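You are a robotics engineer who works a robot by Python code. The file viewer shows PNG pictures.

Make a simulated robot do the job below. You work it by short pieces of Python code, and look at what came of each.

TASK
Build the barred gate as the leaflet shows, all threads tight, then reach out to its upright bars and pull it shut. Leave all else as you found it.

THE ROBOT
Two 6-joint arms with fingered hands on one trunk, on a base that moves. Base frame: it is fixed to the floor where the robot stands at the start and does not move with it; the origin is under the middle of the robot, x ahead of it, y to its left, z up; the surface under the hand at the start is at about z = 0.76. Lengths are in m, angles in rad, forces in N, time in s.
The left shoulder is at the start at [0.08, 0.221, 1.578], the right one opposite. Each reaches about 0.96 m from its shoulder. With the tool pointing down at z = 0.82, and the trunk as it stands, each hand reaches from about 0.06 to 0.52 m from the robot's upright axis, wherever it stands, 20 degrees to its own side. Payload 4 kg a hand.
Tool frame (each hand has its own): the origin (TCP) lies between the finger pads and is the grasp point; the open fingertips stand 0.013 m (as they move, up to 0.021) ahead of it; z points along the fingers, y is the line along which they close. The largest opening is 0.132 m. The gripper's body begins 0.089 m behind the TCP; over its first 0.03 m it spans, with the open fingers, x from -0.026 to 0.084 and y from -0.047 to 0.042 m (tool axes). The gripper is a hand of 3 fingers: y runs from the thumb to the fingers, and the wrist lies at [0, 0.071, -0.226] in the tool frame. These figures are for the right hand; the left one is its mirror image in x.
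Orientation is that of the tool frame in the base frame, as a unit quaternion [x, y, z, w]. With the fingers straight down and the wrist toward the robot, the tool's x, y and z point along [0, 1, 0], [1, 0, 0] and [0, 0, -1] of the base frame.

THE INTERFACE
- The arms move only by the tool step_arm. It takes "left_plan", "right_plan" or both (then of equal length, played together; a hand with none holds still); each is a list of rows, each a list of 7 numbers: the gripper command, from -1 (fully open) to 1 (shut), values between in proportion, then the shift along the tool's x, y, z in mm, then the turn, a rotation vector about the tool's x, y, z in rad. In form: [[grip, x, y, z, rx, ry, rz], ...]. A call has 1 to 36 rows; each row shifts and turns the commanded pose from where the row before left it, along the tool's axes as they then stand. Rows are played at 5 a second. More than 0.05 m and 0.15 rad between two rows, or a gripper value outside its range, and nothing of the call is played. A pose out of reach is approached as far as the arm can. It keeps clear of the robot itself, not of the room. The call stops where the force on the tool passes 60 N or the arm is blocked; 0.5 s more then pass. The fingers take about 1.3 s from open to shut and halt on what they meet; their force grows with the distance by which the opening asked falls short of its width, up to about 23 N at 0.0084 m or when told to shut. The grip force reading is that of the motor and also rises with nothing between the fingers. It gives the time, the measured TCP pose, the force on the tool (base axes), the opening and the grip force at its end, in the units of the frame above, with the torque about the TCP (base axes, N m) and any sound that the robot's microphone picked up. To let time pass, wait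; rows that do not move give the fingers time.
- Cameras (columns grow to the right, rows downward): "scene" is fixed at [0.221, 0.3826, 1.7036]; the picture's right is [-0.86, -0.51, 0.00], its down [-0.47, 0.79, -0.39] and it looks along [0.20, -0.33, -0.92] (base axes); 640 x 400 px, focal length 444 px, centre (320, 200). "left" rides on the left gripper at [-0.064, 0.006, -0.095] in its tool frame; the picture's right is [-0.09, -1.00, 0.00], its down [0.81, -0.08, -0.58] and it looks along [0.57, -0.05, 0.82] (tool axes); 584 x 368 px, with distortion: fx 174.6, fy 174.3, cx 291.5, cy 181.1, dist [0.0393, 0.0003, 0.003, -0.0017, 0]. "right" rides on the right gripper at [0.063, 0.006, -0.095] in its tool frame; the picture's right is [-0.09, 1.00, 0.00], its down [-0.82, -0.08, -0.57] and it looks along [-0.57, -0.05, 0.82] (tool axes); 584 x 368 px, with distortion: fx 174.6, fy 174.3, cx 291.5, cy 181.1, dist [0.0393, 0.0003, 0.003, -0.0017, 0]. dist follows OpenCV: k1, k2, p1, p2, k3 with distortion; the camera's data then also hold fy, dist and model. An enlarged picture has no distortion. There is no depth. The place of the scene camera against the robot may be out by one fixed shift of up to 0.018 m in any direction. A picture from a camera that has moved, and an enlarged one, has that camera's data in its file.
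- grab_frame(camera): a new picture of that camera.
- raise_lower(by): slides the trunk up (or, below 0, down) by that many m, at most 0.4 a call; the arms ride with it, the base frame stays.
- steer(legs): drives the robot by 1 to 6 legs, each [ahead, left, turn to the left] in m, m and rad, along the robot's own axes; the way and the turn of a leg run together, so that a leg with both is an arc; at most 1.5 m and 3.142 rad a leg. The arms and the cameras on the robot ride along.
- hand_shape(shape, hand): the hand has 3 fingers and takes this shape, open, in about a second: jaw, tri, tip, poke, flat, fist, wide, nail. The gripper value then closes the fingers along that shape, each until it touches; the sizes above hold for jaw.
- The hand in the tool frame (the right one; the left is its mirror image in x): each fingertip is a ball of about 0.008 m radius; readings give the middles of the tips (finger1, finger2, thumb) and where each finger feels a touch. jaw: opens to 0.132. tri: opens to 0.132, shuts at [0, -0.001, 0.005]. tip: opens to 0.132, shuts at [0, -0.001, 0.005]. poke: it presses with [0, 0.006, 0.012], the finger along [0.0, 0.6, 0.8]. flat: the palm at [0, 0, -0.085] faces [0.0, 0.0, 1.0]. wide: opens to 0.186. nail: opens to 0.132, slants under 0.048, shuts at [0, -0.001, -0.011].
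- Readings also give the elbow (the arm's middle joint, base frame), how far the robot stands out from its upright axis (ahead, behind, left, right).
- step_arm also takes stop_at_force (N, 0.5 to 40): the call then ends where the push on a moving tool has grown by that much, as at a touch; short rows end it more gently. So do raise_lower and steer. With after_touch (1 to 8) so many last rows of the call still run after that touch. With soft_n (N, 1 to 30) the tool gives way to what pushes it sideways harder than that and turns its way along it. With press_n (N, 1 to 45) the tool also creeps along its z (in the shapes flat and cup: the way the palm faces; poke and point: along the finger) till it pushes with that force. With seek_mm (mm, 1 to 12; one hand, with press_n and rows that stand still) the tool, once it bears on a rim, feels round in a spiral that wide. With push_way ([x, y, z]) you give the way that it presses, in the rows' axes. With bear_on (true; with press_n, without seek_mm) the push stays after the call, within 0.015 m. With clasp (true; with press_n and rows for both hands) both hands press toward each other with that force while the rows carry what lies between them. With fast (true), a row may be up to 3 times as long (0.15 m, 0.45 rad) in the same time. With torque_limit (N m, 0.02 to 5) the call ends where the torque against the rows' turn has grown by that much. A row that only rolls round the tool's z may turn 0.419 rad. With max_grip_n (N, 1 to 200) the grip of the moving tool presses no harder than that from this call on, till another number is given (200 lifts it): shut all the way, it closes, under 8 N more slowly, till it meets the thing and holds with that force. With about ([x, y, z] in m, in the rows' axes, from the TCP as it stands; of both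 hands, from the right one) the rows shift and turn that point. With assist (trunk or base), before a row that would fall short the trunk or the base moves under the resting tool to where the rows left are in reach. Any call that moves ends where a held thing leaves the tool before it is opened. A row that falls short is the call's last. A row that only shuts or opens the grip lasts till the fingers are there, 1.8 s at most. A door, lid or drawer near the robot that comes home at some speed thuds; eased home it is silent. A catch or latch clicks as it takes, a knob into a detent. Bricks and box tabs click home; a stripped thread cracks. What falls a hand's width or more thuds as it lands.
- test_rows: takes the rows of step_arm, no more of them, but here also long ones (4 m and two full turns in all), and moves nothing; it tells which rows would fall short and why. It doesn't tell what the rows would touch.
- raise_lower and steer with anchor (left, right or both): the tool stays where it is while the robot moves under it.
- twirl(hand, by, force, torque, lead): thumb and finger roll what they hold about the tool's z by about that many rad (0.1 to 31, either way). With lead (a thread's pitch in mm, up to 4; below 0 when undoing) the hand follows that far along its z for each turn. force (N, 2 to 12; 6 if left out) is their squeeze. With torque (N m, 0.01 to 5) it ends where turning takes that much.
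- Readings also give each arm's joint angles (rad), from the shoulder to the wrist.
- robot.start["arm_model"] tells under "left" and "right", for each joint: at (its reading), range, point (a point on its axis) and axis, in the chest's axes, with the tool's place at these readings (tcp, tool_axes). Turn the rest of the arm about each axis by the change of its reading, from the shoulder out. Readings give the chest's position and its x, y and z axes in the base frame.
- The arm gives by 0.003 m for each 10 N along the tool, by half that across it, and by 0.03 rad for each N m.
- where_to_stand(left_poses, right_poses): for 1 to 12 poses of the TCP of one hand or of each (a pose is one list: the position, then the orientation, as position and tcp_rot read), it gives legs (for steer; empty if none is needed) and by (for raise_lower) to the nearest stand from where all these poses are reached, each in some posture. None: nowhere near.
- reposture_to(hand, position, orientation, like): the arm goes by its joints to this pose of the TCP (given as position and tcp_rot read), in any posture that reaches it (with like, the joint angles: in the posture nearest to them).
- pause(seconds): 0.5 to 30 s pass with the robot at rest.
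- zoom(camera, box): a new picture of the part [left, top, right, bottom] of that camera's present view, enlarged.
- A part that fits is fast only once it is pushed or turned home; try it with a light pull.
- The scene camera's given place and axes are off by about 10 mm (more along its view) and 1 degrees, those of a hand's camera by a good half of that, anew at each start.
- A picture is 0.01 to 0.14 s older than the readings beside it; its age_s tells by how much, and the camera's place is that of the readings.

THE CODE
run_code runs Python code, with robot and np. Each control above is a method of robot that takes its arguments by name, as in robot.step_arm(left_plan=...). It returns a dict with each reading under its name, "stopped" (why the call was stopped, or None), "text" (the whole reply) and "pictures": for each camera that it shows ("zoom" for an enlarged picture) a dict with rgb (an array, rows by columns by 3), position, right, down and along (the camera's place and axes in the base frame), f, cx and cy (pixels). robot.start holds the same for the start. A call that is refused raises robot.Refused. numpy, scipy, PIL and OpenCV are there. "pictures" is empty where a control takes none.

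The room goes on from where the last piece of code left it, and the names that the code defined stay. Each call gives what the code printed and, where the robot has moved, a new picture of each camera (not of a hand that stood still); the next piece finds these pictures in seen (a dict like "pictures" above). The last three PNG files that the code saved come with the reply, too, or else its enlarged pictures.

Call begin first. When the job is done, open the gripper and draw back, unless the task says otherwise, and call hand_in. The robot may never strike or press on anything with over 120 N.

Request:
begin()

```text
The code runs in /workdir/runs/start0.
t: 0.0
left_position: [0.4884, 0.4725, 0.9047]
left_tcp_rot: [0.707, 0.707, -0.002, 0.0]
left_force: [0.0, -0.6, 0.1]
left_moment: [-0.02, 0.0, 0.01]
left_finger_gap: 0.1317
left_grasp_force: 0.0
left_shape: jaw
left_fingertips: [[-0.0118, 0.0745, 0.0057], [0.0129, 0.0735, 0.0053], [-0.0005, -0.0749, 0.004]]
left_joint angles: [0.482, 0.548, 0.0, 0.696, -0.316, -1.869, -0.476]
left_elbow: [0.2822, 0.3254, 1.2793]
right_position: [0.4149, 0.0194, 0.9047]
right_tcp_rot: [0.707, 0.707, 0.0, 0.0]
right_force: [0.4, 0.6, -0.3]
right_moment: [0.03, 0.03, 0.04]
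right_finger_gap: 0.1318
right_grasp_force: 0.1
right_shape: jaw
right_fingertips: [[0.0124, 0.0745, 0.0053], [-0.0121, 0.0734, 0.005], [-0.0001, -0.0747, 0.0039]]
right_joint angles: [-0.536, 0.274, 0.0, 1.127, 0.368, -1.998, 0.585]
right_elbow: [0.1998, -0.1534, 1.228]
trunk travel left (down, up): [-0.83, 0.01]
robot x, y, heading: [0.0016, 0.0002, 0.002]
stands out: [0.626, 0.29, 0.524, 0.317]
chest position: [0.0041, 0.0024, 1.5775]
chest axes: [[1.0, 0.0, -0.0026], [0.0, 1.0, -0.0013], [0.0026, 0.0013, 1.0]]
at 0 s; pictures: scene, right, left
```

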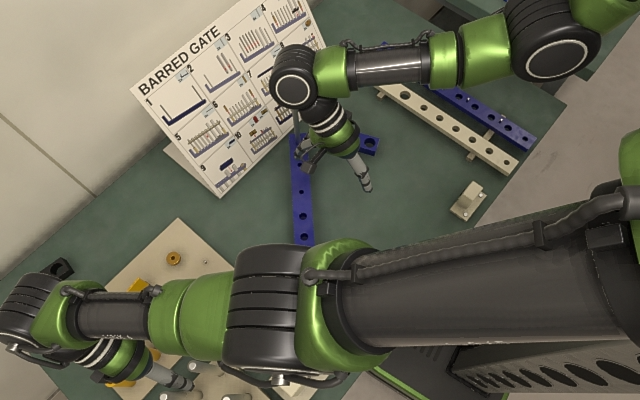

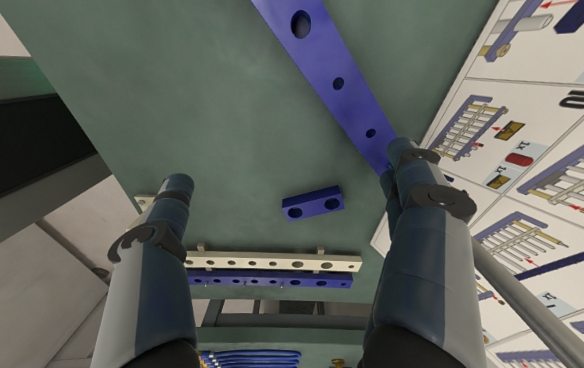

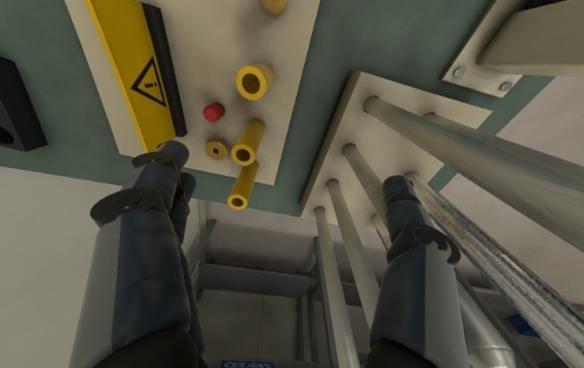

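```python
import numpy as np, json
from PIL import Image
print(robot.start.keys())
print(robot.start['arm_model'])
r=robot.zoom(camera='scene', box=[125,0,335,200])
print(r['text'])
print({k:(v if k!='rgb' else v.shape) for k,v in r['pictures']['zoom'].items()})
```

```text
dict_keys(['stopped', 'text', 't', 'left_position', 'left_tcp_rot', 'left_force', 'left_moment', 'left_finger_gap', 'left_grasp_force', 'left_shape', 'left_fingertips', 'left_joint angles', 'left_elbow', 'right_position', 'right_tcp_rot', 'right_force', 'right_moment', 'right_finger_gap', 'right_grasp_force', 'right_shape', 'right_fingertips', 'right_joint angles', 'right_elbow', 'trunk travel left (down, up)', 'robot x, y, heading', 'stands out', 'chest position', 'chest axes', 'pictures', 'arm_model'])
{'left': {'at': [0.48084, 0.54803, 0.0, 0.69708, -0.31573, -1.86872, -0.47613], 'range': [[-1.8675, 1.8675], [-1.15192, 2.16421], [0.0, 0.0], [0.03491, 2.56563], [-2.86234, 2.86234], [-2.00713, 2.00713], [-3.00197, 3.00197]], 'point': [[0.0757, 0.2187, 0.1042], [0.0759, 0.2188, 0.0006], [0.1282, 0.2461, -0.0952], [0.2786, 0.3246, -0.2991], [0.36, 0.367, -0.3698], [0.5555, 0.469, -0.4435], [0.5107, 0.4691, -0.4973]], 'axis': [[-0.0026, -0.0013, 1.0], [0.4626, -0.8866, 0.0001], [0.0, 0.0, 0.0], [0.4626, -0.8866, 0.0001], [-0.8408, -0.4386, 0.3172], [0.3524, -0.8884, -0.2944], [0.6396, -0.001, 0.7687]], 'slides': [False, False, False, False, False, False, False], 'tcp': [0.4857, 0.4693, -0.6694], 'tool_axes': [[-0.0001, 1.0, 0.0014], [1.0, 0.0001, 0.0041], [0.0041, 0.0014, -1.0]]}, 'right': {'at': [-0.53494, 0.27471, 0.0, 1.12661, 0.36792, -1.99823, 0.58503], 'range': [[-1.8675, 1.8675], [-1.15192, 2.16421], [0.0, 0.0], [0.03491, 2.56563], [-2.86234, 2.86234], [-2.00713, 2.00713], [-3.00197, 3.00197]],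 'point': [[0.0757, -0.223, 0.1037], [0.0759, -0.2228, 0.0001], [0.1025, -0.2071, -0.1081], [0.1958, -0.1519, -0.3502], [0.2832, -0.1001, -0.4057], [0.4806, 0.0169, -0.4443], [0.4358, 0.0169, -0.4981]], 'axis': [[0.0026, 0.0013, -1.0], [0.5098, -0.8603, 0.0002], [0.0, 0.0, 0.0], [0.5098, -0.8603, 0.0002], [0.8484, 0.5028, -0.1657], [0.4245, -0.8332, -0.3545], [-0.6395, 0.0012, -0.7688]], 'slides': [False, False, False, False, False, False, False], 'tcp': [0.4108, 0.0172, -0.6702], 'tool_axes': [[0.0, 1.0, 0.0016], [1.0, 0.0, 0.0042], [0.0042, 0.0016, -1.0]]}}
2.00 times; it has an f, cx and cy of its own
{'position': array([0.221 , 0.3826, 1.7036]), 'right': array([-0.8593, -0.5116,  0.    ]), 'down': array([-0.4711,  0.7914, -0.3896]), 'along': array([ 0.1993, -0.3347, -0.921 ]), 'f': 888.0, 'cx': 500.0, 'cy': 400.0, 'age_s': 0.109, 'rgb': (400, 640, 3)}
at 0 s; pictures: 002_zoom.png
```

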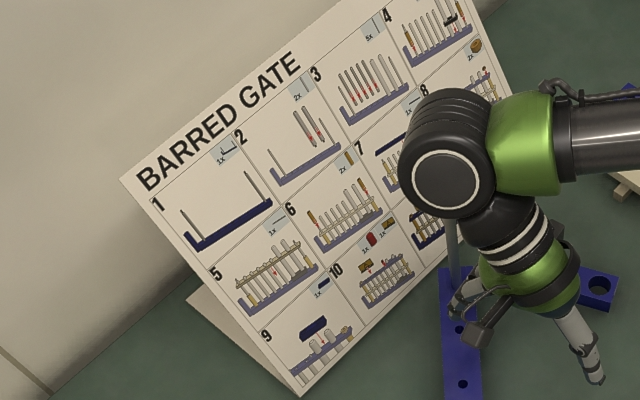

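```python
import cv2
from scipy.spatial.transform import Rotation as R
def save(pic,name,scale=1):
    a=pic['rgb'] if isinstance(pic,dict) else pic
    im=Image.fromarray(np.asarray(a).astype(np.uint8))
    if scale!=1: im=im.resize((int(im.width*scale),int(im.height*scale)),Image.LANCZOS)
    im.save(name)
def zoom(cam,box):
    r=robot.zoom(camera=cam,box=[int(b) for b in box]); return r['pictures']['zoom']
for k,p in robot.start['pictures'].items():
    print(k,{a:b for a,b in p.items() if a!='rgb'})
z1=zoom('scene',[320,0,640,200]); z2=zoom('scene',[0,200,320,400]); z3=zoom('left',[146,0,584,276])
```

```text
scene {'position': array([0.221 , 0.3826, 1.7036]), 'right': array([-0.8593, -0.5116,  0.    ]), 'down': array([-0.4711,  0.7914, -0.3896]), 'along': array([ 0.1993, -0.3347, -0.921 ]), 'f': 444.0, 'cx': 320.0, 'cy': 200.0, 'age_s': 0.109}
right {'position': array([0.4221, 0.0827, 0.9994]), 'right': array([ 9.957e-01, -9.250e-02,  6.000e-04]), 'down': array([-0.0759, -0.8139,  0.5761]), 'along': array([-0.0529, -0.5736, -0.8174]), 'f': 174.6, 'cx': 291.5, 'cy': 181.1, 'fy': 174.3, 'dist': array([ 0.0393,  0.0003,  0.003 , -0.0017,  0.    ]), 'model': 'radial', 'age_s': 0.112}
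left {'position': array([0.4961, 0.4071, 1.0004]), 'right': array([-0.9957, -0.0924,  0.0016]), 'down': array([-0.0747,  0.815 ,  0.5747]), 'along': array([-0.0544,  0.5721, -0.8184]), 'f': 174.6, 'cx': 291.5, 'cy': 181.1, 'fy': 174.3, 'dist': array([ 0.0393,  0.0003,  0.003 , -0.0017,  0.    ]), 'model': 'radial', 'age_s': 0.114}
at 0 s; pictures: 003_zoom.png, 004_zoom.png, 005_zoom.png
```

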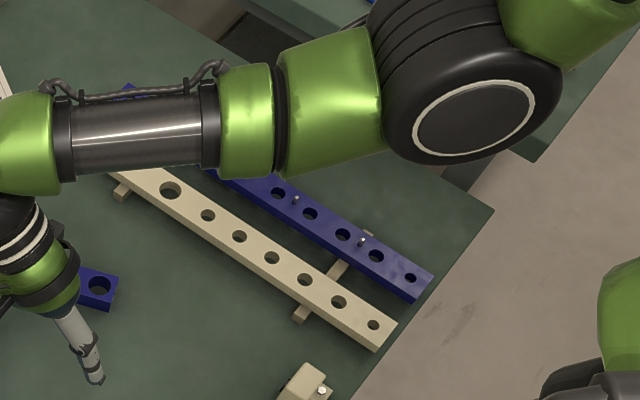

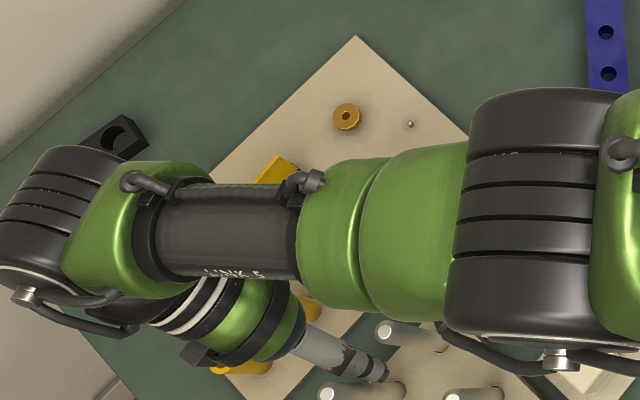

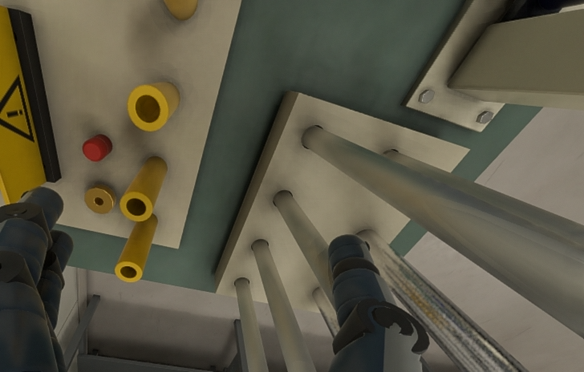

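```python
S={'last':robot.start}
G={'left':-1.0,'right':-1.0}
def upd(r):
    if 'left_position' in r or 'right_position' in r:
        S['last']={**S['last'],**{k:v for k,v in r.items() if k not in('pictures',)}}
    return r
def pose(h):
    l=S['last']; return np.array(l[h+'_position'],float), R.from_quat(l[h+'_tcp_rot'])
def rows_to(p0,R0,p1,R1,grip,step=0.03,astep=0.12,n=None):
    p0=np.array(p0,float);p1=np.array(p1,float)
    rv=(R0.inv()*R1).as_rotvec()
    if n is None: n=int(max(1,np.ceil(np.linalg.norm(p1-p0)/step-1e-9),np.ceil(np.linalg.norm(rv)/astep-1e-9)))
    rows=[];Rc=R0
    for i in range(n):
        d=Rc.inv().apply((p1-p0)/n)*1000
        rows.append([float(grip),*map(float,d),*map(float,rv/n)])
        Rc=Rc*R.from_rotvec(rv/n)
    return rows
def brief(r,h):
    l=S['last']
    print(h,'t',l['t'],'p',np.round(l[h+'_position'],4),'q',np.round(l[h+'_tcp_rot'],3),'F',l[h+'_force'],'M',l[h+'_moment'],'gap',l[h+'_finger_gap'],'gf',l[h+'_grasp_force'],'STOP:' if r.get('stopped') else '',r.get('stopped') or '')
def play(h,rows,quiet=False,**kw):
    r=None
    for i in range(0,len(rows),36):
        r=upd(robot.step_arm(**{h+'_plan':rows[i:i+36]},**kw))
        G[h]=rows[i:i+36][-1][0]
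        if r.get('stopped'): break
    if not quiet: brief(r,h)
    return r
def move(h,p=None,Rt=None,grip=None,step=0.03,astep=0.12,d=None,quiet=False,**kw):
    p0,R0=pose(h)
    if p is None: p=p0+(np.array(d) if d is not None else 0)
    if Rt is None: Rt=R0
    if grip is None: grip=G[h]
    return play(h,rows_to(p0,R0,p,Rt,grip,step,astep),quiet=quiet,**kw)
pl,Rl=pose('left');pr,Rr=pose('right')
rl=rows_to(pl,Rl,pl+[0,0,0.22],Rl,-1,n=10); rr=rows_to(pr,Rr,pr+[0,0,0.22],Rr,-1,n=10)
print(robot.test_rows(left_plan=rl,right_plan=rr)['text'])
```

```text
left hand would fall short: row 2, 3, 4, 5, 6, 7, 8, 9, 10 (row 2: joint 5 at its end (1 is at the shoulder); short by 0.008 m and 0.0 rad; no clear posture reaches the last pose from here; it does with the base 0.318 m ahead and -0.318 to the left; with assist the robot looks for a place from which the rows are in reach)
right hand would fall short: row 1, 2, 3, 4, 5, 6, 7, 8, 9, 10 (row 1: joint 5 at its end (1 is at the shoulder); short by 0.017 m and 0.0 rad; no clear posture reaches the last pose from here; it does with the base 0.424 m ahead and 0.424 to the left; with assist the robot looks for a place from which the rows are in reach)
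left fingertips at the last pose, as now bent (base frame): [[0.562, 0.458, 1.121], [0.562, 0.482, 1.121], [0.413, 0.47, 1.122]]
right fingertips at the last pose, as now bent (base frame): [[0.488, 0.031, 1.121], [0.488, 0.007, 1.121], [0.339, 0.019, 1.122]]
at 0 s; pictures: scene
```

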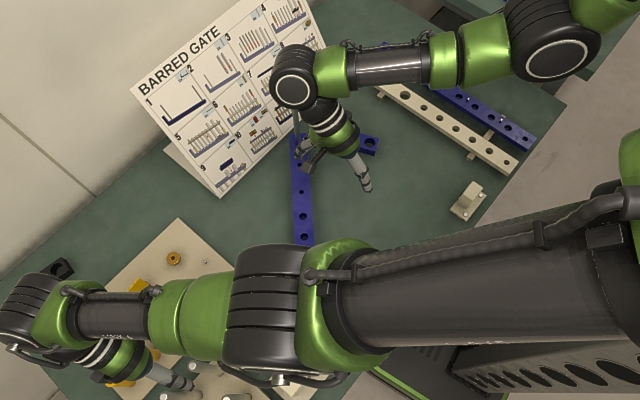

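```python
from scipy.optimize import least_squares
AM=robot.start['arm_model']
IDX=[0,1,3,4,5,6]
def chest():
    l=S['last']; return np.array(l['chest position']), np.array(l['chest axes']).T
def rodr(a,t):
    a=a/np.linalg.norm(a);K=np.array([[0,-a[2],a[1]],[a[2],0,-a[0]],[-a[1],a[0],0]])
    return np.eye(3)+np.sin(t)*K+(1-np.cos(t))*K@K
def fk(h,q,ch=None,pts=False):
    m=AM[h];Rm=np.eye(3);t=np.zeros(3);P=[]
    for i in IDX:
        a=np.array(m['axis'][i]);p=np.array(m['point'][i])
        P.append(Rm@p+t)
        Ri=rodr(a,q[i]-m['at'][i]);t=Rm@(p-Ri@p)+t;Rm=Rm@Ri
    p=Rm@np.array(m['tcp'])+t;Rt=Rm@np.array(m['tool_axes']).T
    cp,cR=ch if ch is not None else chest()
    if pts: return cR@p+cp,cR@Rt,[cR@x+cp for x in P]
    return cR@p+cp,cR@Rt
def ik(h,p,Rt,q0=None,ch=None,margin=0.0):
    m=AM[h];lo=np.array([m['range'][i][0] for i in IDX])+margin;hi=np.array([m['range'][i][1] for i in IDX])-margin
    if q0 is None:q0=S['last'][h+'_joint angles']
    Rt=Rt.as_matrix() if isinstance(Rt,R) else Rt
    if ch is None: ch=chest()
    def full(x):
        q=np.zeros(7);q[IDX]=x;return q
    def f(x):
        pp,RR=fk(h,full(x),ch)
        return np.r_[pp-p,0.3*R.from_matrix(RR.T@Rt).as_rotvec()]
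    s=least_squares(f,np.clip(np.array(q0)[IDX],lo+1e-4,hi-1e-4),bounds=(lo,hi),max_nfev=60)
    return full(s.x),np.linalg.norm(s.fun)
def Rax(z,y):
    z=np.array(z,float);z/=np.linalg.norm(z);y=np.array(y,float);y-=z*(y@z);y/=np.linalg.norm(y)
    return R.from_matrix(np.c_[np.cross(y,z),y,z])
def Rdown(yaw,pitch=0):
    # tool y toward heading yaw(deg); pitch>0 tilts fingers toward +y tool
    return R.from_euler('z',yaw,degrees=True)*Rax([0,0,-1],[1,0,0])*R.from_euler('x',-pitch,degrees=True)
for h in ['left','right']:
    print(fk(h,S['last'][h+'_joint angles'],pts=True))
print(Rdown(0,30).as_matrix())
import time
t=time.time()
for pit in [0,20,40,60,90]:
    for h,p in (('left',pl),('right',pr)):
        print(pit,h,[ (np.round(q,2).tolist(),round(e,3)) for q,e in [ik(h,p+[0,0,0.22],Rdown(0,pit))]])
print(time.time()-t)
```

```text
(array([0.48731386, 0.47114865, 0.9059695 ]), array([[-1.35188271e-03,  1.00001086e+00,  1.48952006e-04],
       [ 1.00000089e+00,  1.36103922e-03, -2.01388161e-04],
       [-2.01178837e-04,  1.48538438e-04, -1.00001358e+00]]), [array([0.08007092, 0.22123546, 1.68121887]), array([0.0800016 , 0.2212007 , 1.57761822]), array([0.28179198, 0.32684107, 1.27724683]), array([0.36288919, 0.36920679, 1.20617846]), array([0.55800601, 0.47129912, 1.13159308]), array([0.51299365, 0.4712565 , 1.0779702 ])])
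(array([0.41263552, 0.01894881, 0.90601434]), array([[-9.83782088e-04,  1.00001062e+00,  1.47592533e-03],
       [ 1.00000159e+00,  9.93411619e-04,  3.22803085e-04],
       [ 3.21344564e-04,  1.47624362e-03, -1.00001318e+00]]), [array([ 0.08006962, -0.22046519,  1.68129308]), array([ 0.08000019, -0.22039994,  1.5776923 ]), array([ 0.19870056, -0.14995643,  1.2268903 ]), array([ 0.28588603, -0.09814524,  1.17106326]), array([0.48305078, 0.01900723, 1.13172453]), array([0.43810434, 0.01889403, 1.07804657])])
[[ 0.         0.8660254  0.5      ]
 [ 1.         0.         0.       ]
 [ 0.         0.5       -0.8660254]]
0 left [([0.49, 1.15, 0.0, 0.03, -0.33, -2.01, -0.51], np.float64(0.104))]
0 right [([-0.62, 0.06, 0.0, 1.8, 0.49, -2.01, 0.9], np.float64(0.149))]
20 left [([0.59, 0.18, 0.0, 1.75, -0.21, -2.01, -0.7], np.float64(0.083))]
20 right [([-0.68, -0.03, 0.0, 2.01, 0.23, -2.01, 0.8], np.float64(0.087))]
40 left [([0.67, 0.11, 0.0, 1.94, 0.01, -2.01, -0.67], np.float64(0.015))]
40 right [([-0.78, -0.07, 0.0, 2.13, -0.01, -2.01, 0.78], np.float64(0.019))]
60 left [([0.79, -0.04, 0.0, 2.01, 0.25, -1.71, -0.72], np.float64(0.0))]
60 right [([-0.94, -0.19, 0.0, 2.16, -0.28, -1.75, 0.86], np.float64(0.0))]
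90 left [([0.94, -0.19, 0.0, 1.85, 0.74, -1.17, -1.06], np.float64(0.0))]
90 right [([-1.14, -0.32, 0.0, 1.96, -0.81, -1.3, 1.23], np.float64(0.0))]
0.46527719497680664
at 0 s; pictures: none, as the robot has not moved
```

```python
def ray(pic,u,v):
    f=pic['f'];fy=pic.get('fy',f)
    if 'dist' in pic and pic['dist'] is not None:
        K=np.array([[f,0,pic['cx']],[0,fy,pic['cy']],[0,0,1.]])
        x,y=cv2.undistortPoints(np.array([[[u,v]]],float),K,np.array(pic['dist'],float))[0,0]
    else: x,y=(u-pic['cx'])/f,(v-pic['cy'])/fy
    d=x*np.array(pic['right'])+y*np.array(pic['down'])+np.array(pic['along'])
    return np.array(pic['position'],float),d/np.linalg.norm(d)
def onz(pic,u,v,z):
    o,d=ray(pic,u,v);return o+d*(z-o[2])/d[2]
def proj(pic,P):
    P=np.atleast_2d(np.array(P,float))-pic['position']
    c=np.c_[P@pic['right'],P@pic['down'],P@pic['along']]
    f=pic['f'];K=np.array([[f,0,pic['cx']],[0,pic.get('fy',f),pic['cy']],[0,0,1.]])
    dist=np.array(pic['dist'],float) if pic.get('dist') is not None else np.zeros(5)
    return cv2.projectPoints(c,np.zeros(3),np.zeros(3),K,dist)[0][:,0].squeeze()
def tri(*obs):
    A=np.zeros((3,3));b=np.zeros(3);rs=[]
    for pic,u,v in obs:
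        o,d=ray(pic,u,v);M=np.eye(3)-np.outer(d,d);A+=M;b+=M@o;rs.append((o,M))
    P=np.linalg.solve(A,b);return P,[round(float(np.linalg.norm(M@(P-o))),4) for o,M in rs]
np.set_printoptions(precision=4,suppress=True,linewidth=160)
P0=robot.start['pictures']
for uv in [(372,103),(349,150),(332,184),(320,209),(430,118),(410,177)]: print(uv,onz(P0['left'],*uv,0.78))
for z in (0.9,0.95,1.0): print([onz(z2,*uv,z) for uv in [(385,332),(328,393),(455,397)]])
print(onz(P0['scene'],297,145,0.78),onz(P0['scene'],220,197,0.76),onz(P0['scene'],303,237,0.78))
```

```text
(372, 103) [0.3984 0.4416 0.78  ]
(349, 150) [0.4079 0.502  0.78  ]
(332, 184) [0.418  0.5609 0.78  ]
(320, 209) [0.4268 0.6155 0.78  ]
(430, 118) [0.3234 0.4525 0.78  ]
(410, 177) [0.3055 0.5371 0.78  ]
[array([0.4244, 0.464 , 0.9   ]), array([0.4361, 0.5261, 0.9   ]), array([0.3441, 0.4748, 0.9   ])]
[array([0.4117, 0.459 , 0.95  ]), array([0.4227, 0.5172, 0.95  ]), array([0.3364, 0.4691, 0.95  ])]
[array([0.3991, 0.4539, 1.    ]), array([0.4094, 0.5083, 1.    ]), array([0.3287, 0.4634, 1.    ])]
[ 0.5408 -0.0473  0.78  ] [0.6279 0.1516 0.76  ] [0.4079 0.1412 0.78  ]
at 0 s; pictures: none, as the robot has not moved
```

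```python
for uv in [(0,280),(170,140),(565,105),(490,210),(58,268),(180,219),(66,370)]: print(uv,onz(P0['scene'],*uv,0.76))
def chk(h,wps,q0=None,ch=None):
    q=q0
    for p,Rt in wps:
        q,e=ik(h,np.array(p),Rt,q,ch);_,_,P=fk(h,q,ch,pts=True)
        print(np.round(p,3),np.round(q[IDX],2),'err',round(e,4),'elbow',np.round(P[2],2),'wrist',np.round(P[4],2))
    return q
chk('left',[(pl+[0.06,0,0.01],Rdown(0,5)),(pl+[0.07,0,0.08],Rdown(0,20)),(pl+[0.07,0,0.16],Rdown(0,40)),(pl+[0.05,0,0.24],Rdown(0,55))])
chk('right',[(pr+[-0.02,0,0.02],Rdown(0,15)),(pr+[-0.03,0,0.08],Rdown(0,30)),(pr+[-0.03,0,0.16],Rdown(0,45)),(pr+[-0.03,0,0.24],Rdown(0,60))])
```

```text
(0, 280) [0.9195 0.5507 0.76  ]
(170, 140) [0.8222 0.0905 0.76  ]
(565, 105) [ 0.0249 -0.5032  0.76  ]
(490, 210) [ 0.0786 -0.1378  0.76  ]
(58, 268) [0.8312 0.4677 0.76  ]
(180, 219) [0.6739 0.2422 0.76  ]
(66, 370) [0.6711 0.6127 0.76  ]
[0.548 0.472 0.915] [ 0.45  0.8   0.28 -0.25 -1.63 -0.39] err 0.0 elbow [0.35 0.35 1.34] wrist [0.6  0.47 1.15]
[0.558 0.472 0.985] [ 0.49  0.42  1.17 -0.17 -1.9  -0.52] err 0.0 elbow [0.25 0.31 1.25] wrist [0.55 0.47 1.22]
[0.558 0.472 1.065] [ 0.58  0.23  1.63 -0.   -1.86 -0.58] err 0.0 elbow [0.18 0.29 1.22] wrist [0.47 0.47 1.28]
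[0.538 0.472 1.145] [ 0.67  0.12  1.93  0.17 -1.84 -0.61] err 0.0 elbow [0.14 0.27 1.21] wrist [0.39 0.47 1.33]
[0.395 0.019 0.925] [-0.64  0.07  1.48  0.27 -1.9   0.68] err 0.0 elbow [ 0.13 -0.18  1.21] wrist [0.4  0.02 1.16]
[0.385 0.019 0.985] [-0.76 -0.09  1.81  0.12 -1.85  0.78] err 0.0 elbow [ 0.08 -0.22  1.2 ] wrist [0.33 0.02 1.22]
[0.385 0.019 1.065] [-0.89 -0.17  2.07 -0.07 -1.84  0.87] err 0.0 elbow [ 0.06 -0.24  1.2 ] wrist [0.28 0.02 1.27]
[0.385 0.019 1.145] [-1.03 -0.22  2.24 -0.31 -1.83  0.92] err 0.0 elbow [ 0.06 -0.26  1.2 ] wrist [0.22 0.02 1.32]
at 0 s; pictures: none, as the robot has not moved
```

```python
def path(h,wps,grip=None,step=0.03,astep=0.12,quiet=False,**kw):
    p0,R0=pose(h);rows=[]
    if grip is None:grip=G[h]
    for p,Rt in wps:
        if Rt is None:Rt=R0
        rows+=rows_to(p0,R0,p,Rt,grip,step,astep);p0,R0=np.array(p,float),Rt
    return play(h,rows,quiet=quiet,**kw)
r=path('left',[(pl+[0.06,0,0.01],Rdown(0,5)),(pl+[0.07,0,0.08],Rdown(0,20)),(pl+[0.07,0,0.16],Rdown(0,40)),(pl+[0.05,0,0.24],Rdown(0,55))],step=0.02)
print(r['text'])
r=path('right',[(pr+[-0.02,0,0.02],Rdown(0,15)),(pr+[-0.03,0,0.08],Rdown(0,30)),(pr+[-0.03,0,0.16],Rdown(0,45)),(pr+[-0.03,0,0.24],Rdown(0,60))],step=0.02)
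```

```text
left t 5.0 p [0.5396 0.4704 1.1453] q [0.627 0.628 0.327 0.327] F [0.1, -0.6, -0.2] M [0.0, 0.01, -0.02] gap 0.1317 gf 0.0  
t: 5.0
left_position: [0.5396, 0.4704, 1.1453]
left_tcp_rot: [0.627, 0.628, 0.327, 0.327]
left_force: [0.1, -0.6, -0.2]
left_moment: [0.0, 0.01, -0.02]
left_finger_gap: 0.1317
left_grasp_force: 0.0
left_shape: jaw
left_fingertips: [[-0.0118, 0.0745, 0.0057], [0.0129, 0.0735, 0.0053], [-0.0005, -0.0749, 0.004]]
left_joint angles: [0.67, 0.106, 0.0, 1.946, 0.169, -1.84, -0.606]
left_elbow: [0.141, 0.269, 1.2096]
right_position: [0.415, 0.0192, 0.9045]
right_tcp_rot: [0.707, 0.707, 0.0, 0.0]
right_force: [-1.0, -0.1, 0.0]
right_moment: [-0.03, -0.01, -0.02]
right_finger_gap: 0.1318
right_grasp_force: 0.2
right_shape: jaw
right_fingertips: [[0.0124, 0.0745, 0.0053], [-0.0121, 0.0734, 0.005], [-0.0001, -0.0747, 0.0039]]
right_joint angles: [-0.534, 0.278, 0.0, 1.121, 0.367, -1.997, 0.585]
right_elbow: [0.2002, -0.1487, 1.2262]
left joints allow a turn about the tool's z of: [2.094, -3.665]
trunk travel left (down, up): [-0.83, 0.01]
robot x, y, heading: [0.0016, 0.0002, 0.002]
stands out: [0.597, 0.29, 0.524, 0.317]
chest position: [0.0041, 0.0016, 1.5776]
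chest axes: [[1.0, 0.0, -0.002], [0.0, 1.0, -0.0011], [0.002, 0.0011, 1.0]]
right t 9.3 p [0.3855 0.0171 1.1452] q [0.612 0.615 0.352 0.352] F [0.0, 0.5, 0.7] M [-0.04, -0.02, -0.04] gap 0.1318 gf 0.0
at 9 s; pictures: scene, right, left
```

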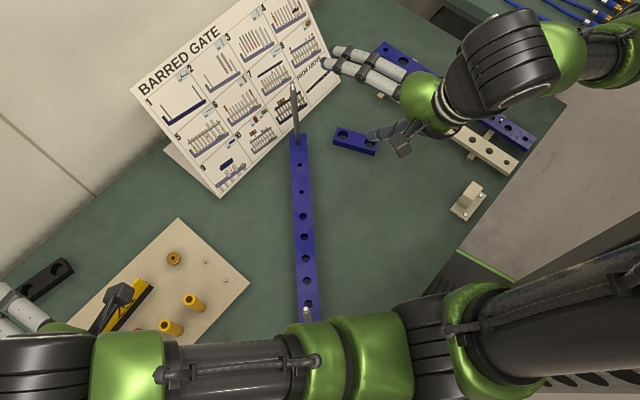

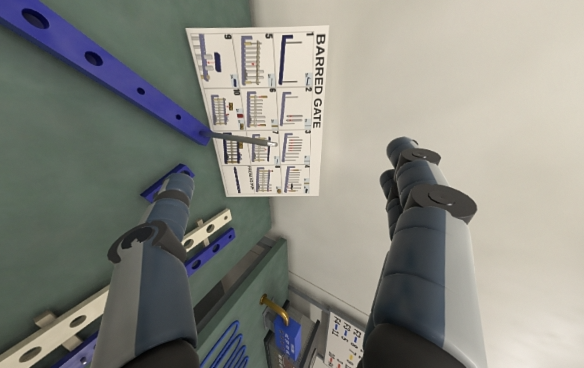

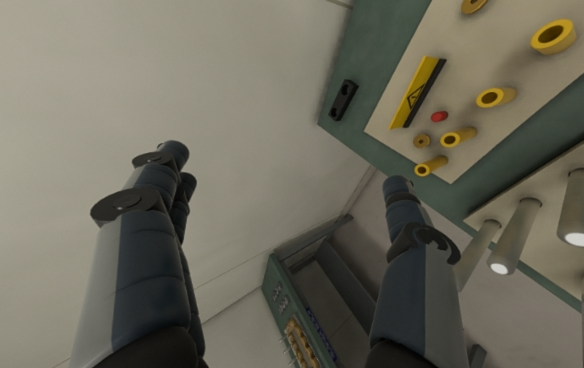

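```python
za=zoom('right',[180,20,340,205])
save(np.rot90(za['rgb'],1),'a.png',2)
zb=zoom('right',[255,25,325,95]);save(np.rot90(zb['rgb'],1),'b.png',1.5)
zc=zoom('scene',[135,60,240,160]);save(zc,'c.png',1.5)
```

```text
at 9 s; pictures: a.png, b.png, c.png
```

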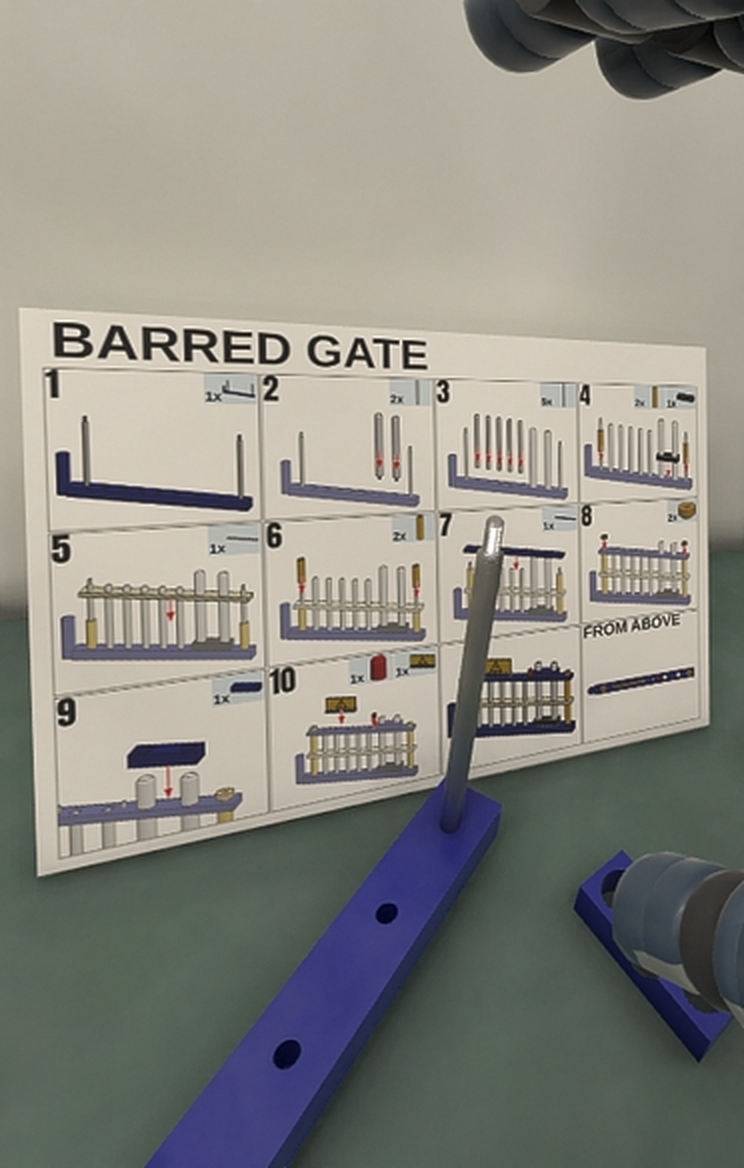

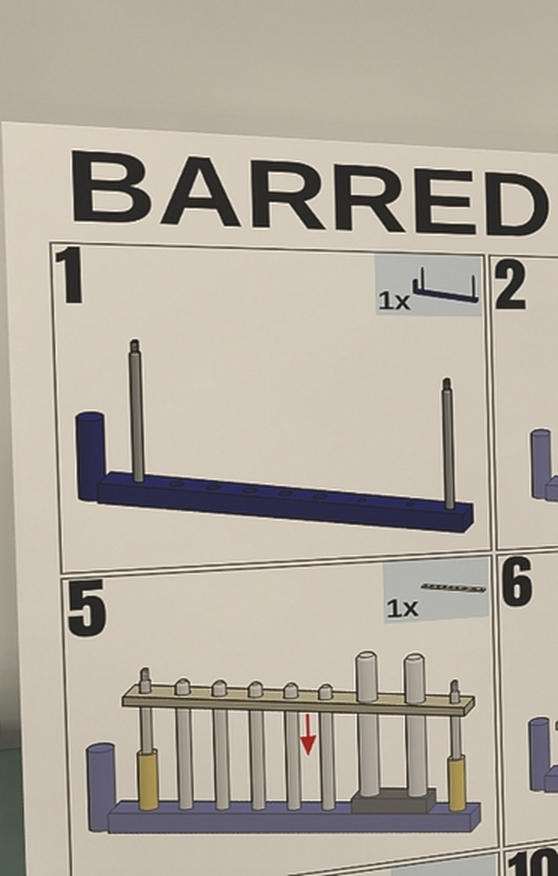

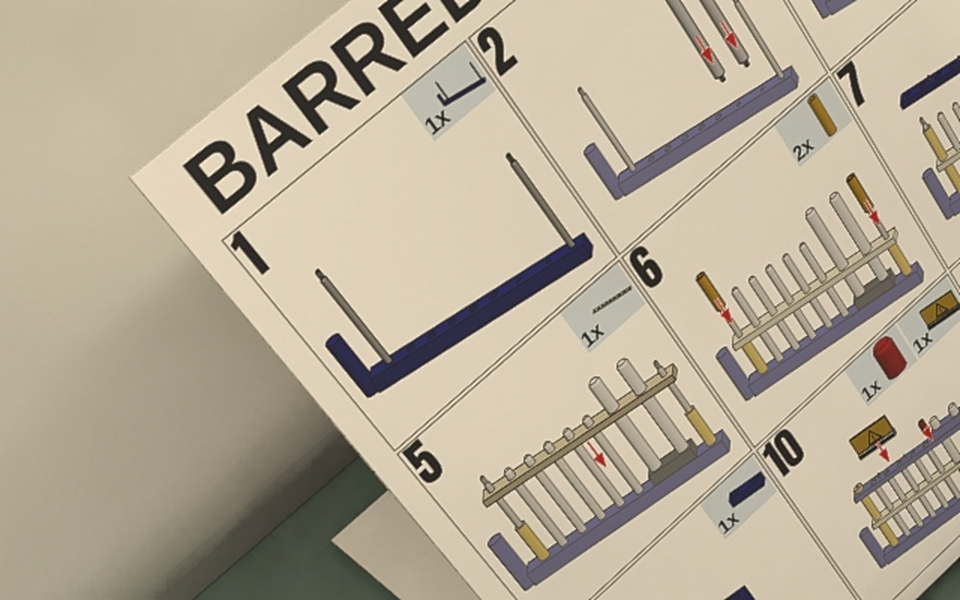

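```python
def mosaic(cam,x0,y0,x1,y1,k=6):
    W,H=(640,400)
    tw,th=W/k,H/k
    out=np.zeros((int((y1-y0)*k),int((x1-x0)*k),3),np.uint8)
    for yy in np.arange(y0,y1,th-3):
        for xx in np.arange(x0,x1,tw-3):
            xa=min(xx,W-tw-1);ya=min(yy,H-th-1)
            z=zoom(cam,[xa,ya,xa+tw,ya+th])
            s=z['f']/444.
            # zoom px -> scene px -> out px
            M=np.array([[k/s,0,k*(320-x0-z['cx']/s)],[0,k/s,k*(200-y0-z['cy']/s)]])
            w=cv2.warpAffine(np.asarray(z['rgb']),M,out.shape[1::-1]);m=cv2.warpAffine(np.full(z['rgb'].shape[:2],255,np.uint8),M,out.shape[1::-1])>254
            out[m]=w[m]
    return out
mo=mosaic('scene',125,0,345,200)
src=(np.array([[130,88.5],[220,197.5],[341,82],[283,-28]])-[125,0])*6
Hm=cv2.getPerspectiveTransform(src.astype(np.float32),np.array([[0,0],[0,1200],[1800,1200],[1800,0]],np.float32))
rect=cv2.warpPerspective(mo,Hm,(1900,1250),flags=cv2.INTER_CUBIC)
save(rect[100:,:1000],'a.png');save(rect[100:,900:],'b.png')
```

```text
at 9 s; pictures: a.png, b.png
```

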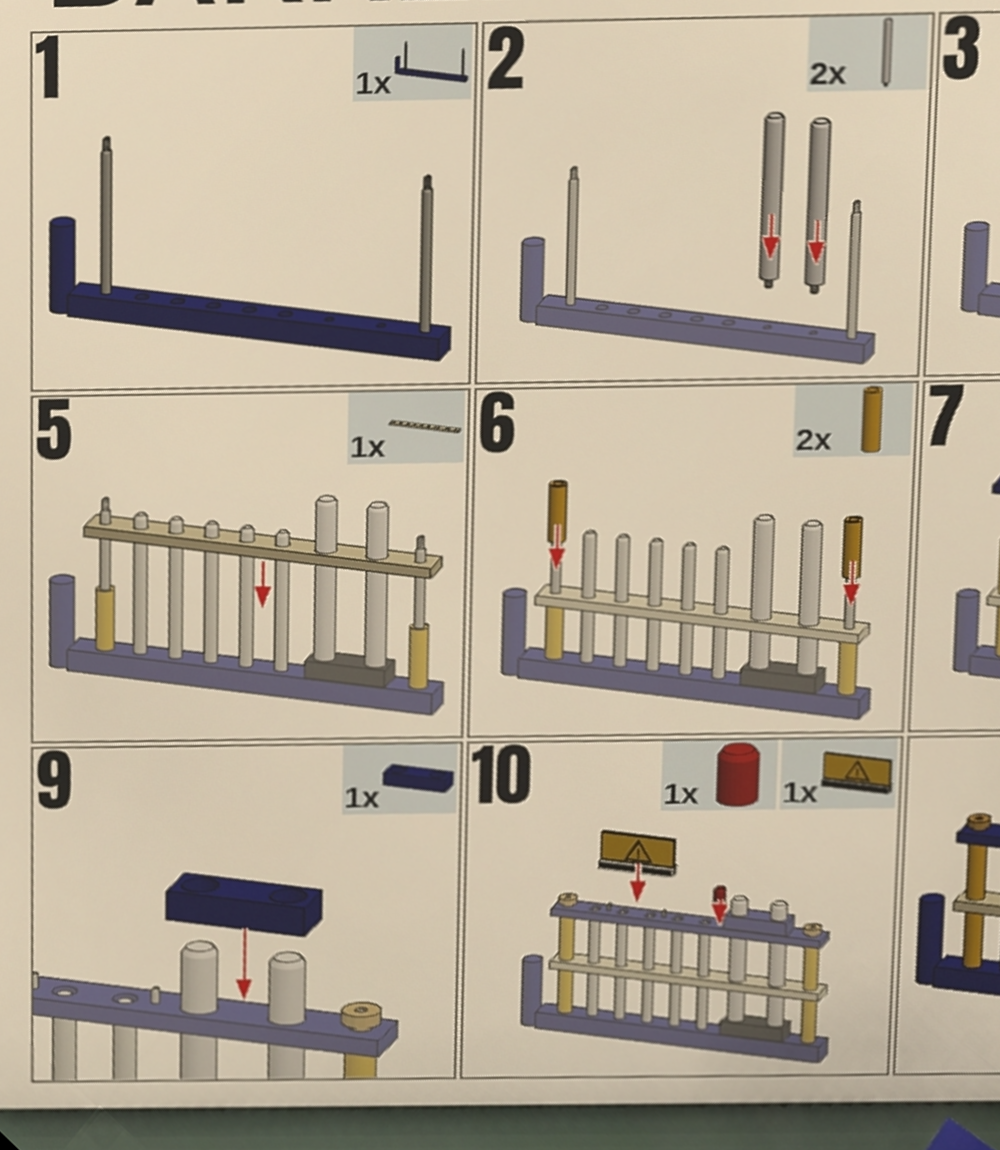

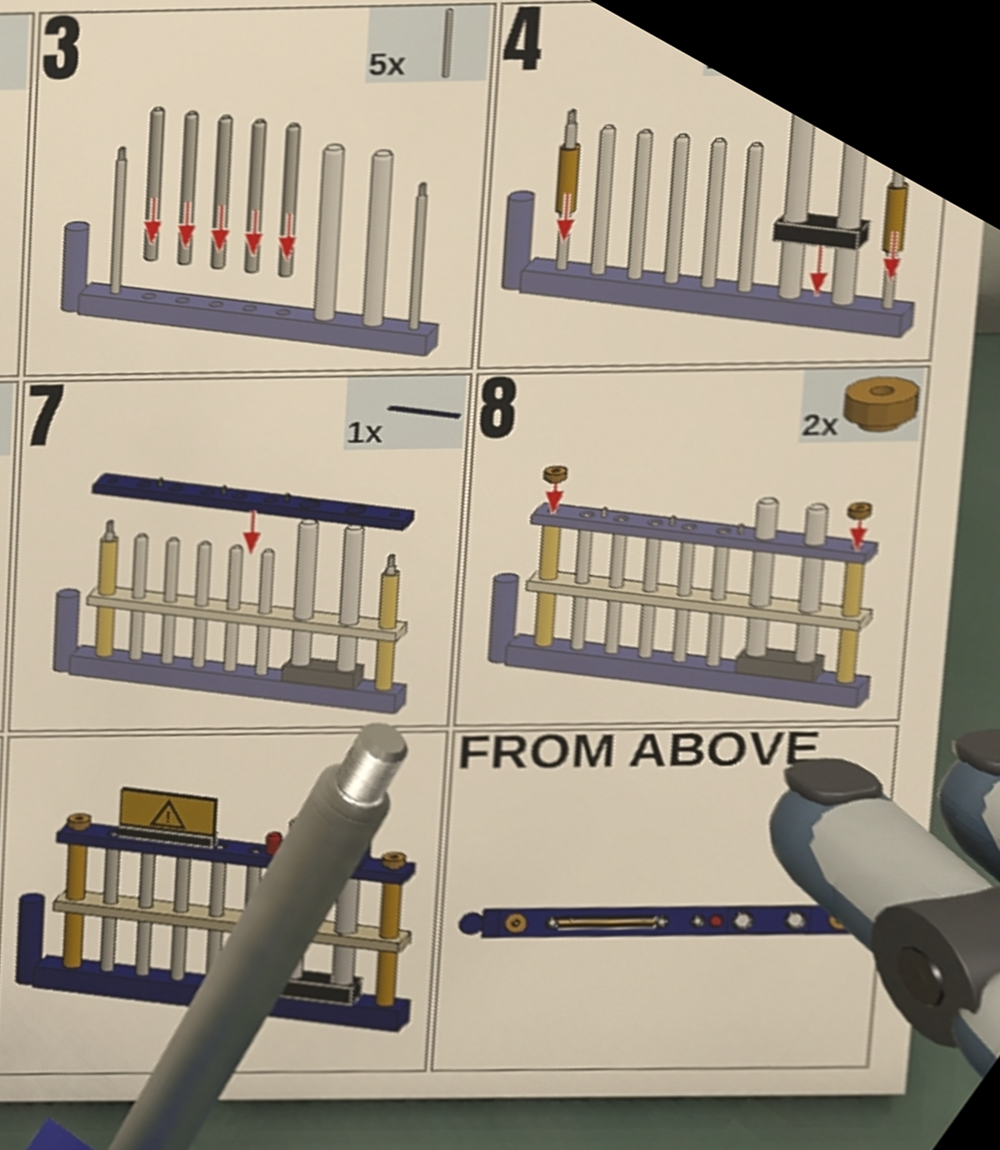

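```python
zb=zoom('right',[250,135,315,200]);save(np.rot90(zb['rgb'],1),'a.png',2)
zb=zoom('left',[310,0,584,200]);save(zb,'b.png',2)
zb=zoom('scene',[0,200,260,360]);save(zb,'c.png',2)
```

```text
at 9 s; pictures: a.png, b.png, c.png
```

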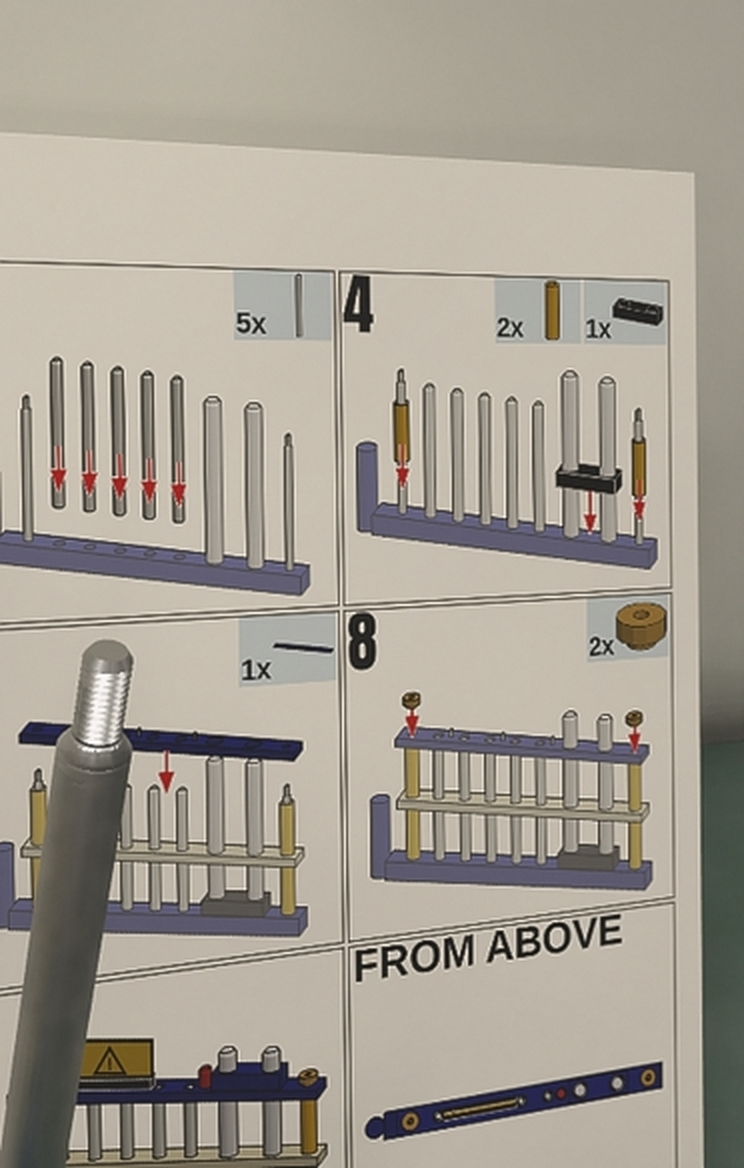

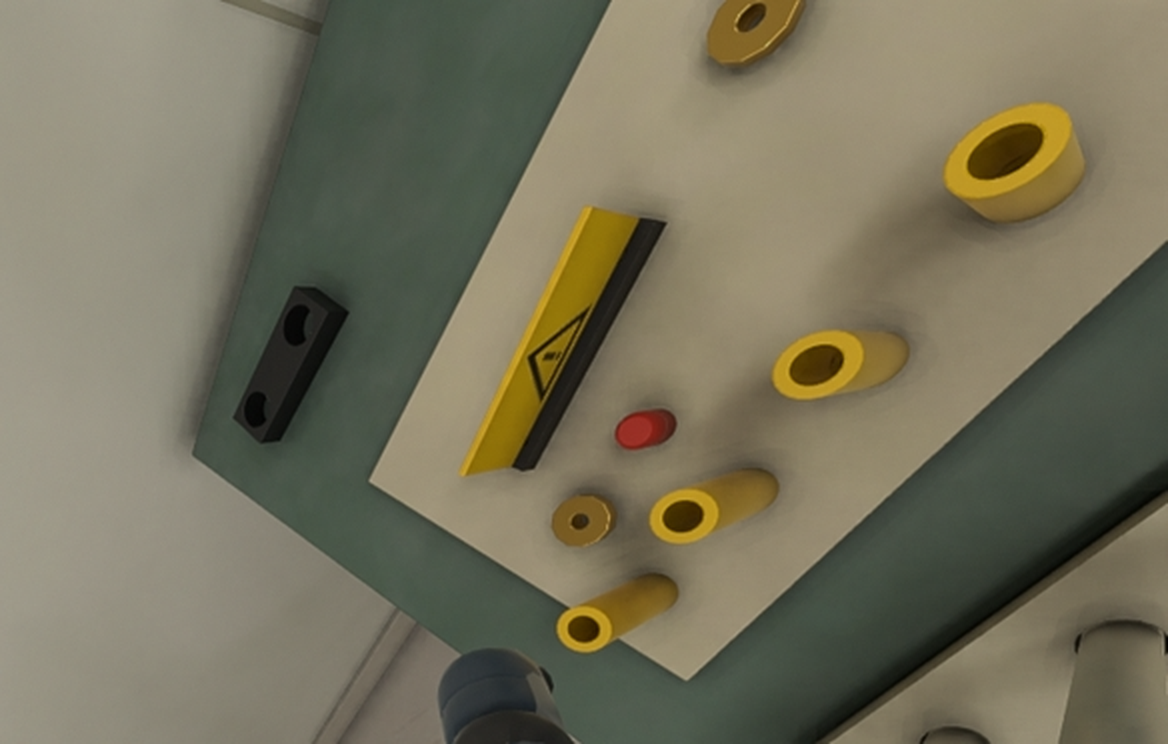

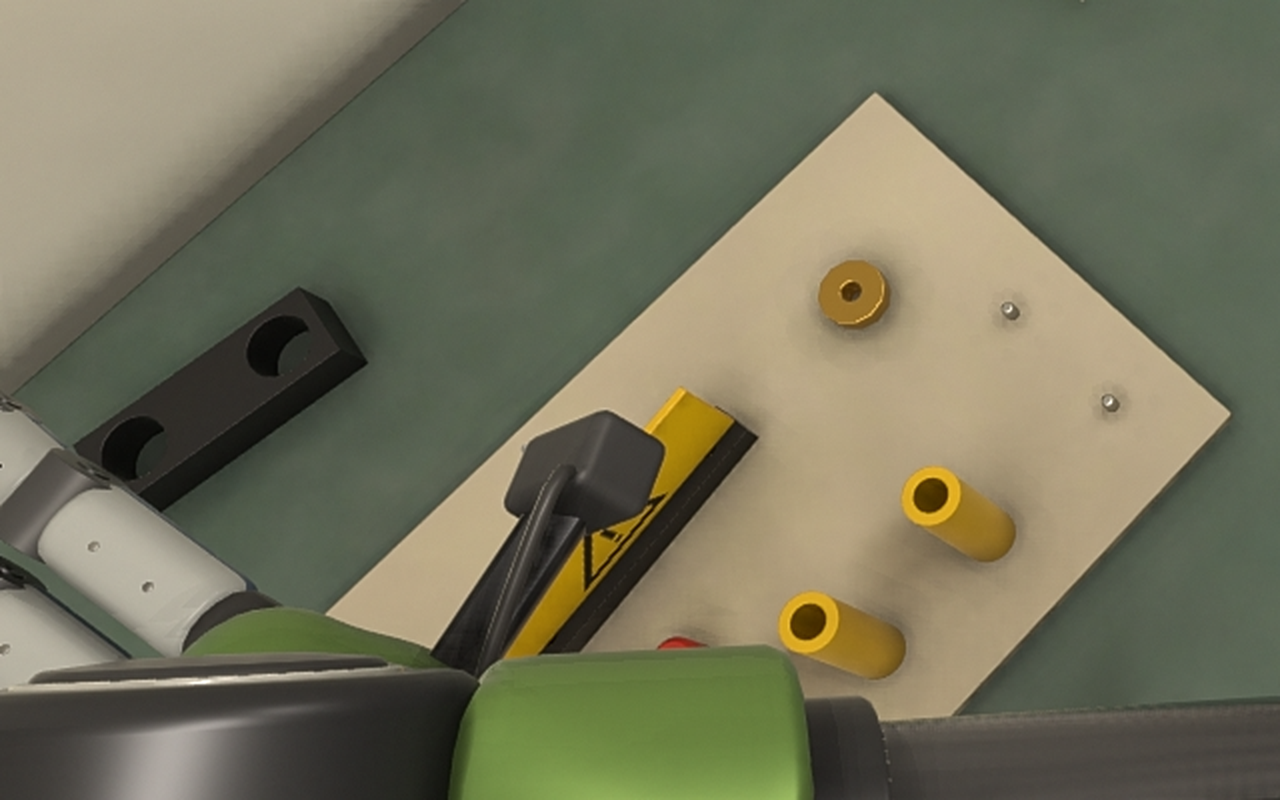

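```python
def jpath(h,q1,n=None,grip=None,ret=False,**kw):
    # joint-space interpolation, played as cartesian rows
    q0=np.array(S['last'][h+'_joint angles']);q1=np.array(q1,float)
    p0,R0=pose(h)
    if n is None:n=max(2,int(np.ceil(np.abs(q1-q0).max()/0.15)))
    wps=[]
    for i in range(1,n+1):
        p,Rm=fk(h,q0+(q1-q0)*i/n);wps.append((p,R.from_matrix(Rm)))
    if ret:return wps
    return path(h,wps,grip=grip,step=0.045,astep=0.14,**kw)
q=np.array(S['last']['left_joint angles']);q[0]+=0.9
print(fk('left',q,pts=True))
r=jpath('left',q)
```

```text
(array([0.1698, 0.7327, 1.1482]), array([[-0.7845,  0.353 ,  0.5098],
       [ 0.6201,  0.4472,  0.6446],
       [-0.0004,  0.8218, -0.5697]]), [array([0.079 , 0.22  , 1.6823]), array([0.0792, 0.22  , 1.5787]), array([0.0797, 0.2983, 1.21  ]), array([0.0798, 0.4129, 1.2271]), array([0.0798, 0.6189, 1.3348]), array([0.0912, 0.6333, 1.2673])])
left t 12.3 p [0.1685 0.7327 1.1489] q [0.293 0.835 0.44  0.153] F [0.0, 0.2, 0.5] M [0.0, -0.01, 0.02] gap 0.1317 gf 0.1
at 12 s; pictures: scene, left
```

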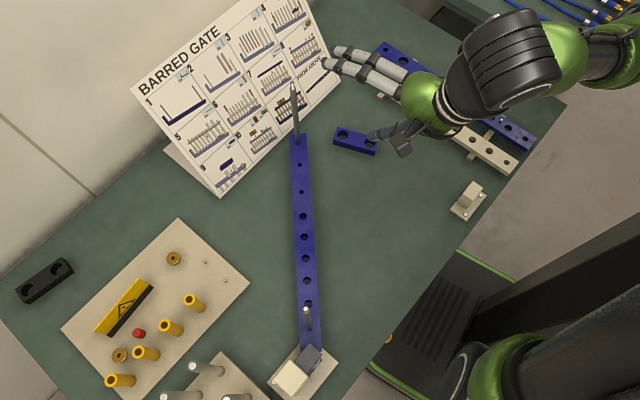

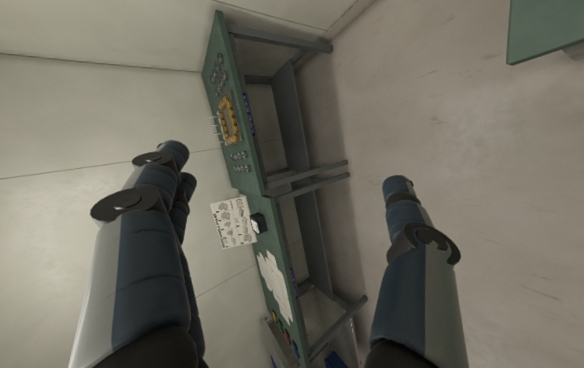

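```python
zb=zoom('scene',[230,280,400,400]);save(zb,'a.png',1.5)
zb=zoom('scene',[410,100,570,230]);save(zb,'b.png',1.5)
zb=zoom('scene',[60,260,270,400]);save(zb,'c.png',1.8)
Ps=seen['scene']
for uv in [(565,105),(490,210),(320,400),(0,280),(170,140),(468,203),(312,358),(292,378),(297,145),(308,328)]: print(uv,onz(Ps,*uv,0.76))
```

```text
(565, 105) [ 0.0249 -0.5032  0.76  ]
(490, 210) [ 0.0786 -0.1378  0.76  ]
(320, 400) [0.2099 0.4013 0.76  ]
(0, 280) [0.9195 0.5507 0.76  ]
(170, 140) [0.8222 0.0905 0.76  ]
(468, 203) [ 0.1287 -0.1281  0.76  ]
(312, 358) [0.263  0.3435 0.76  ]
(292, 378) [0.2776 0.3956 0.76  ]
(297, 145) [ 0.5477 -0.0566  0.76  ]
(308, 328) [0.3002 0.2979 0.76  ]
at 12 s; pictures: a.png, b.png, c.png
```

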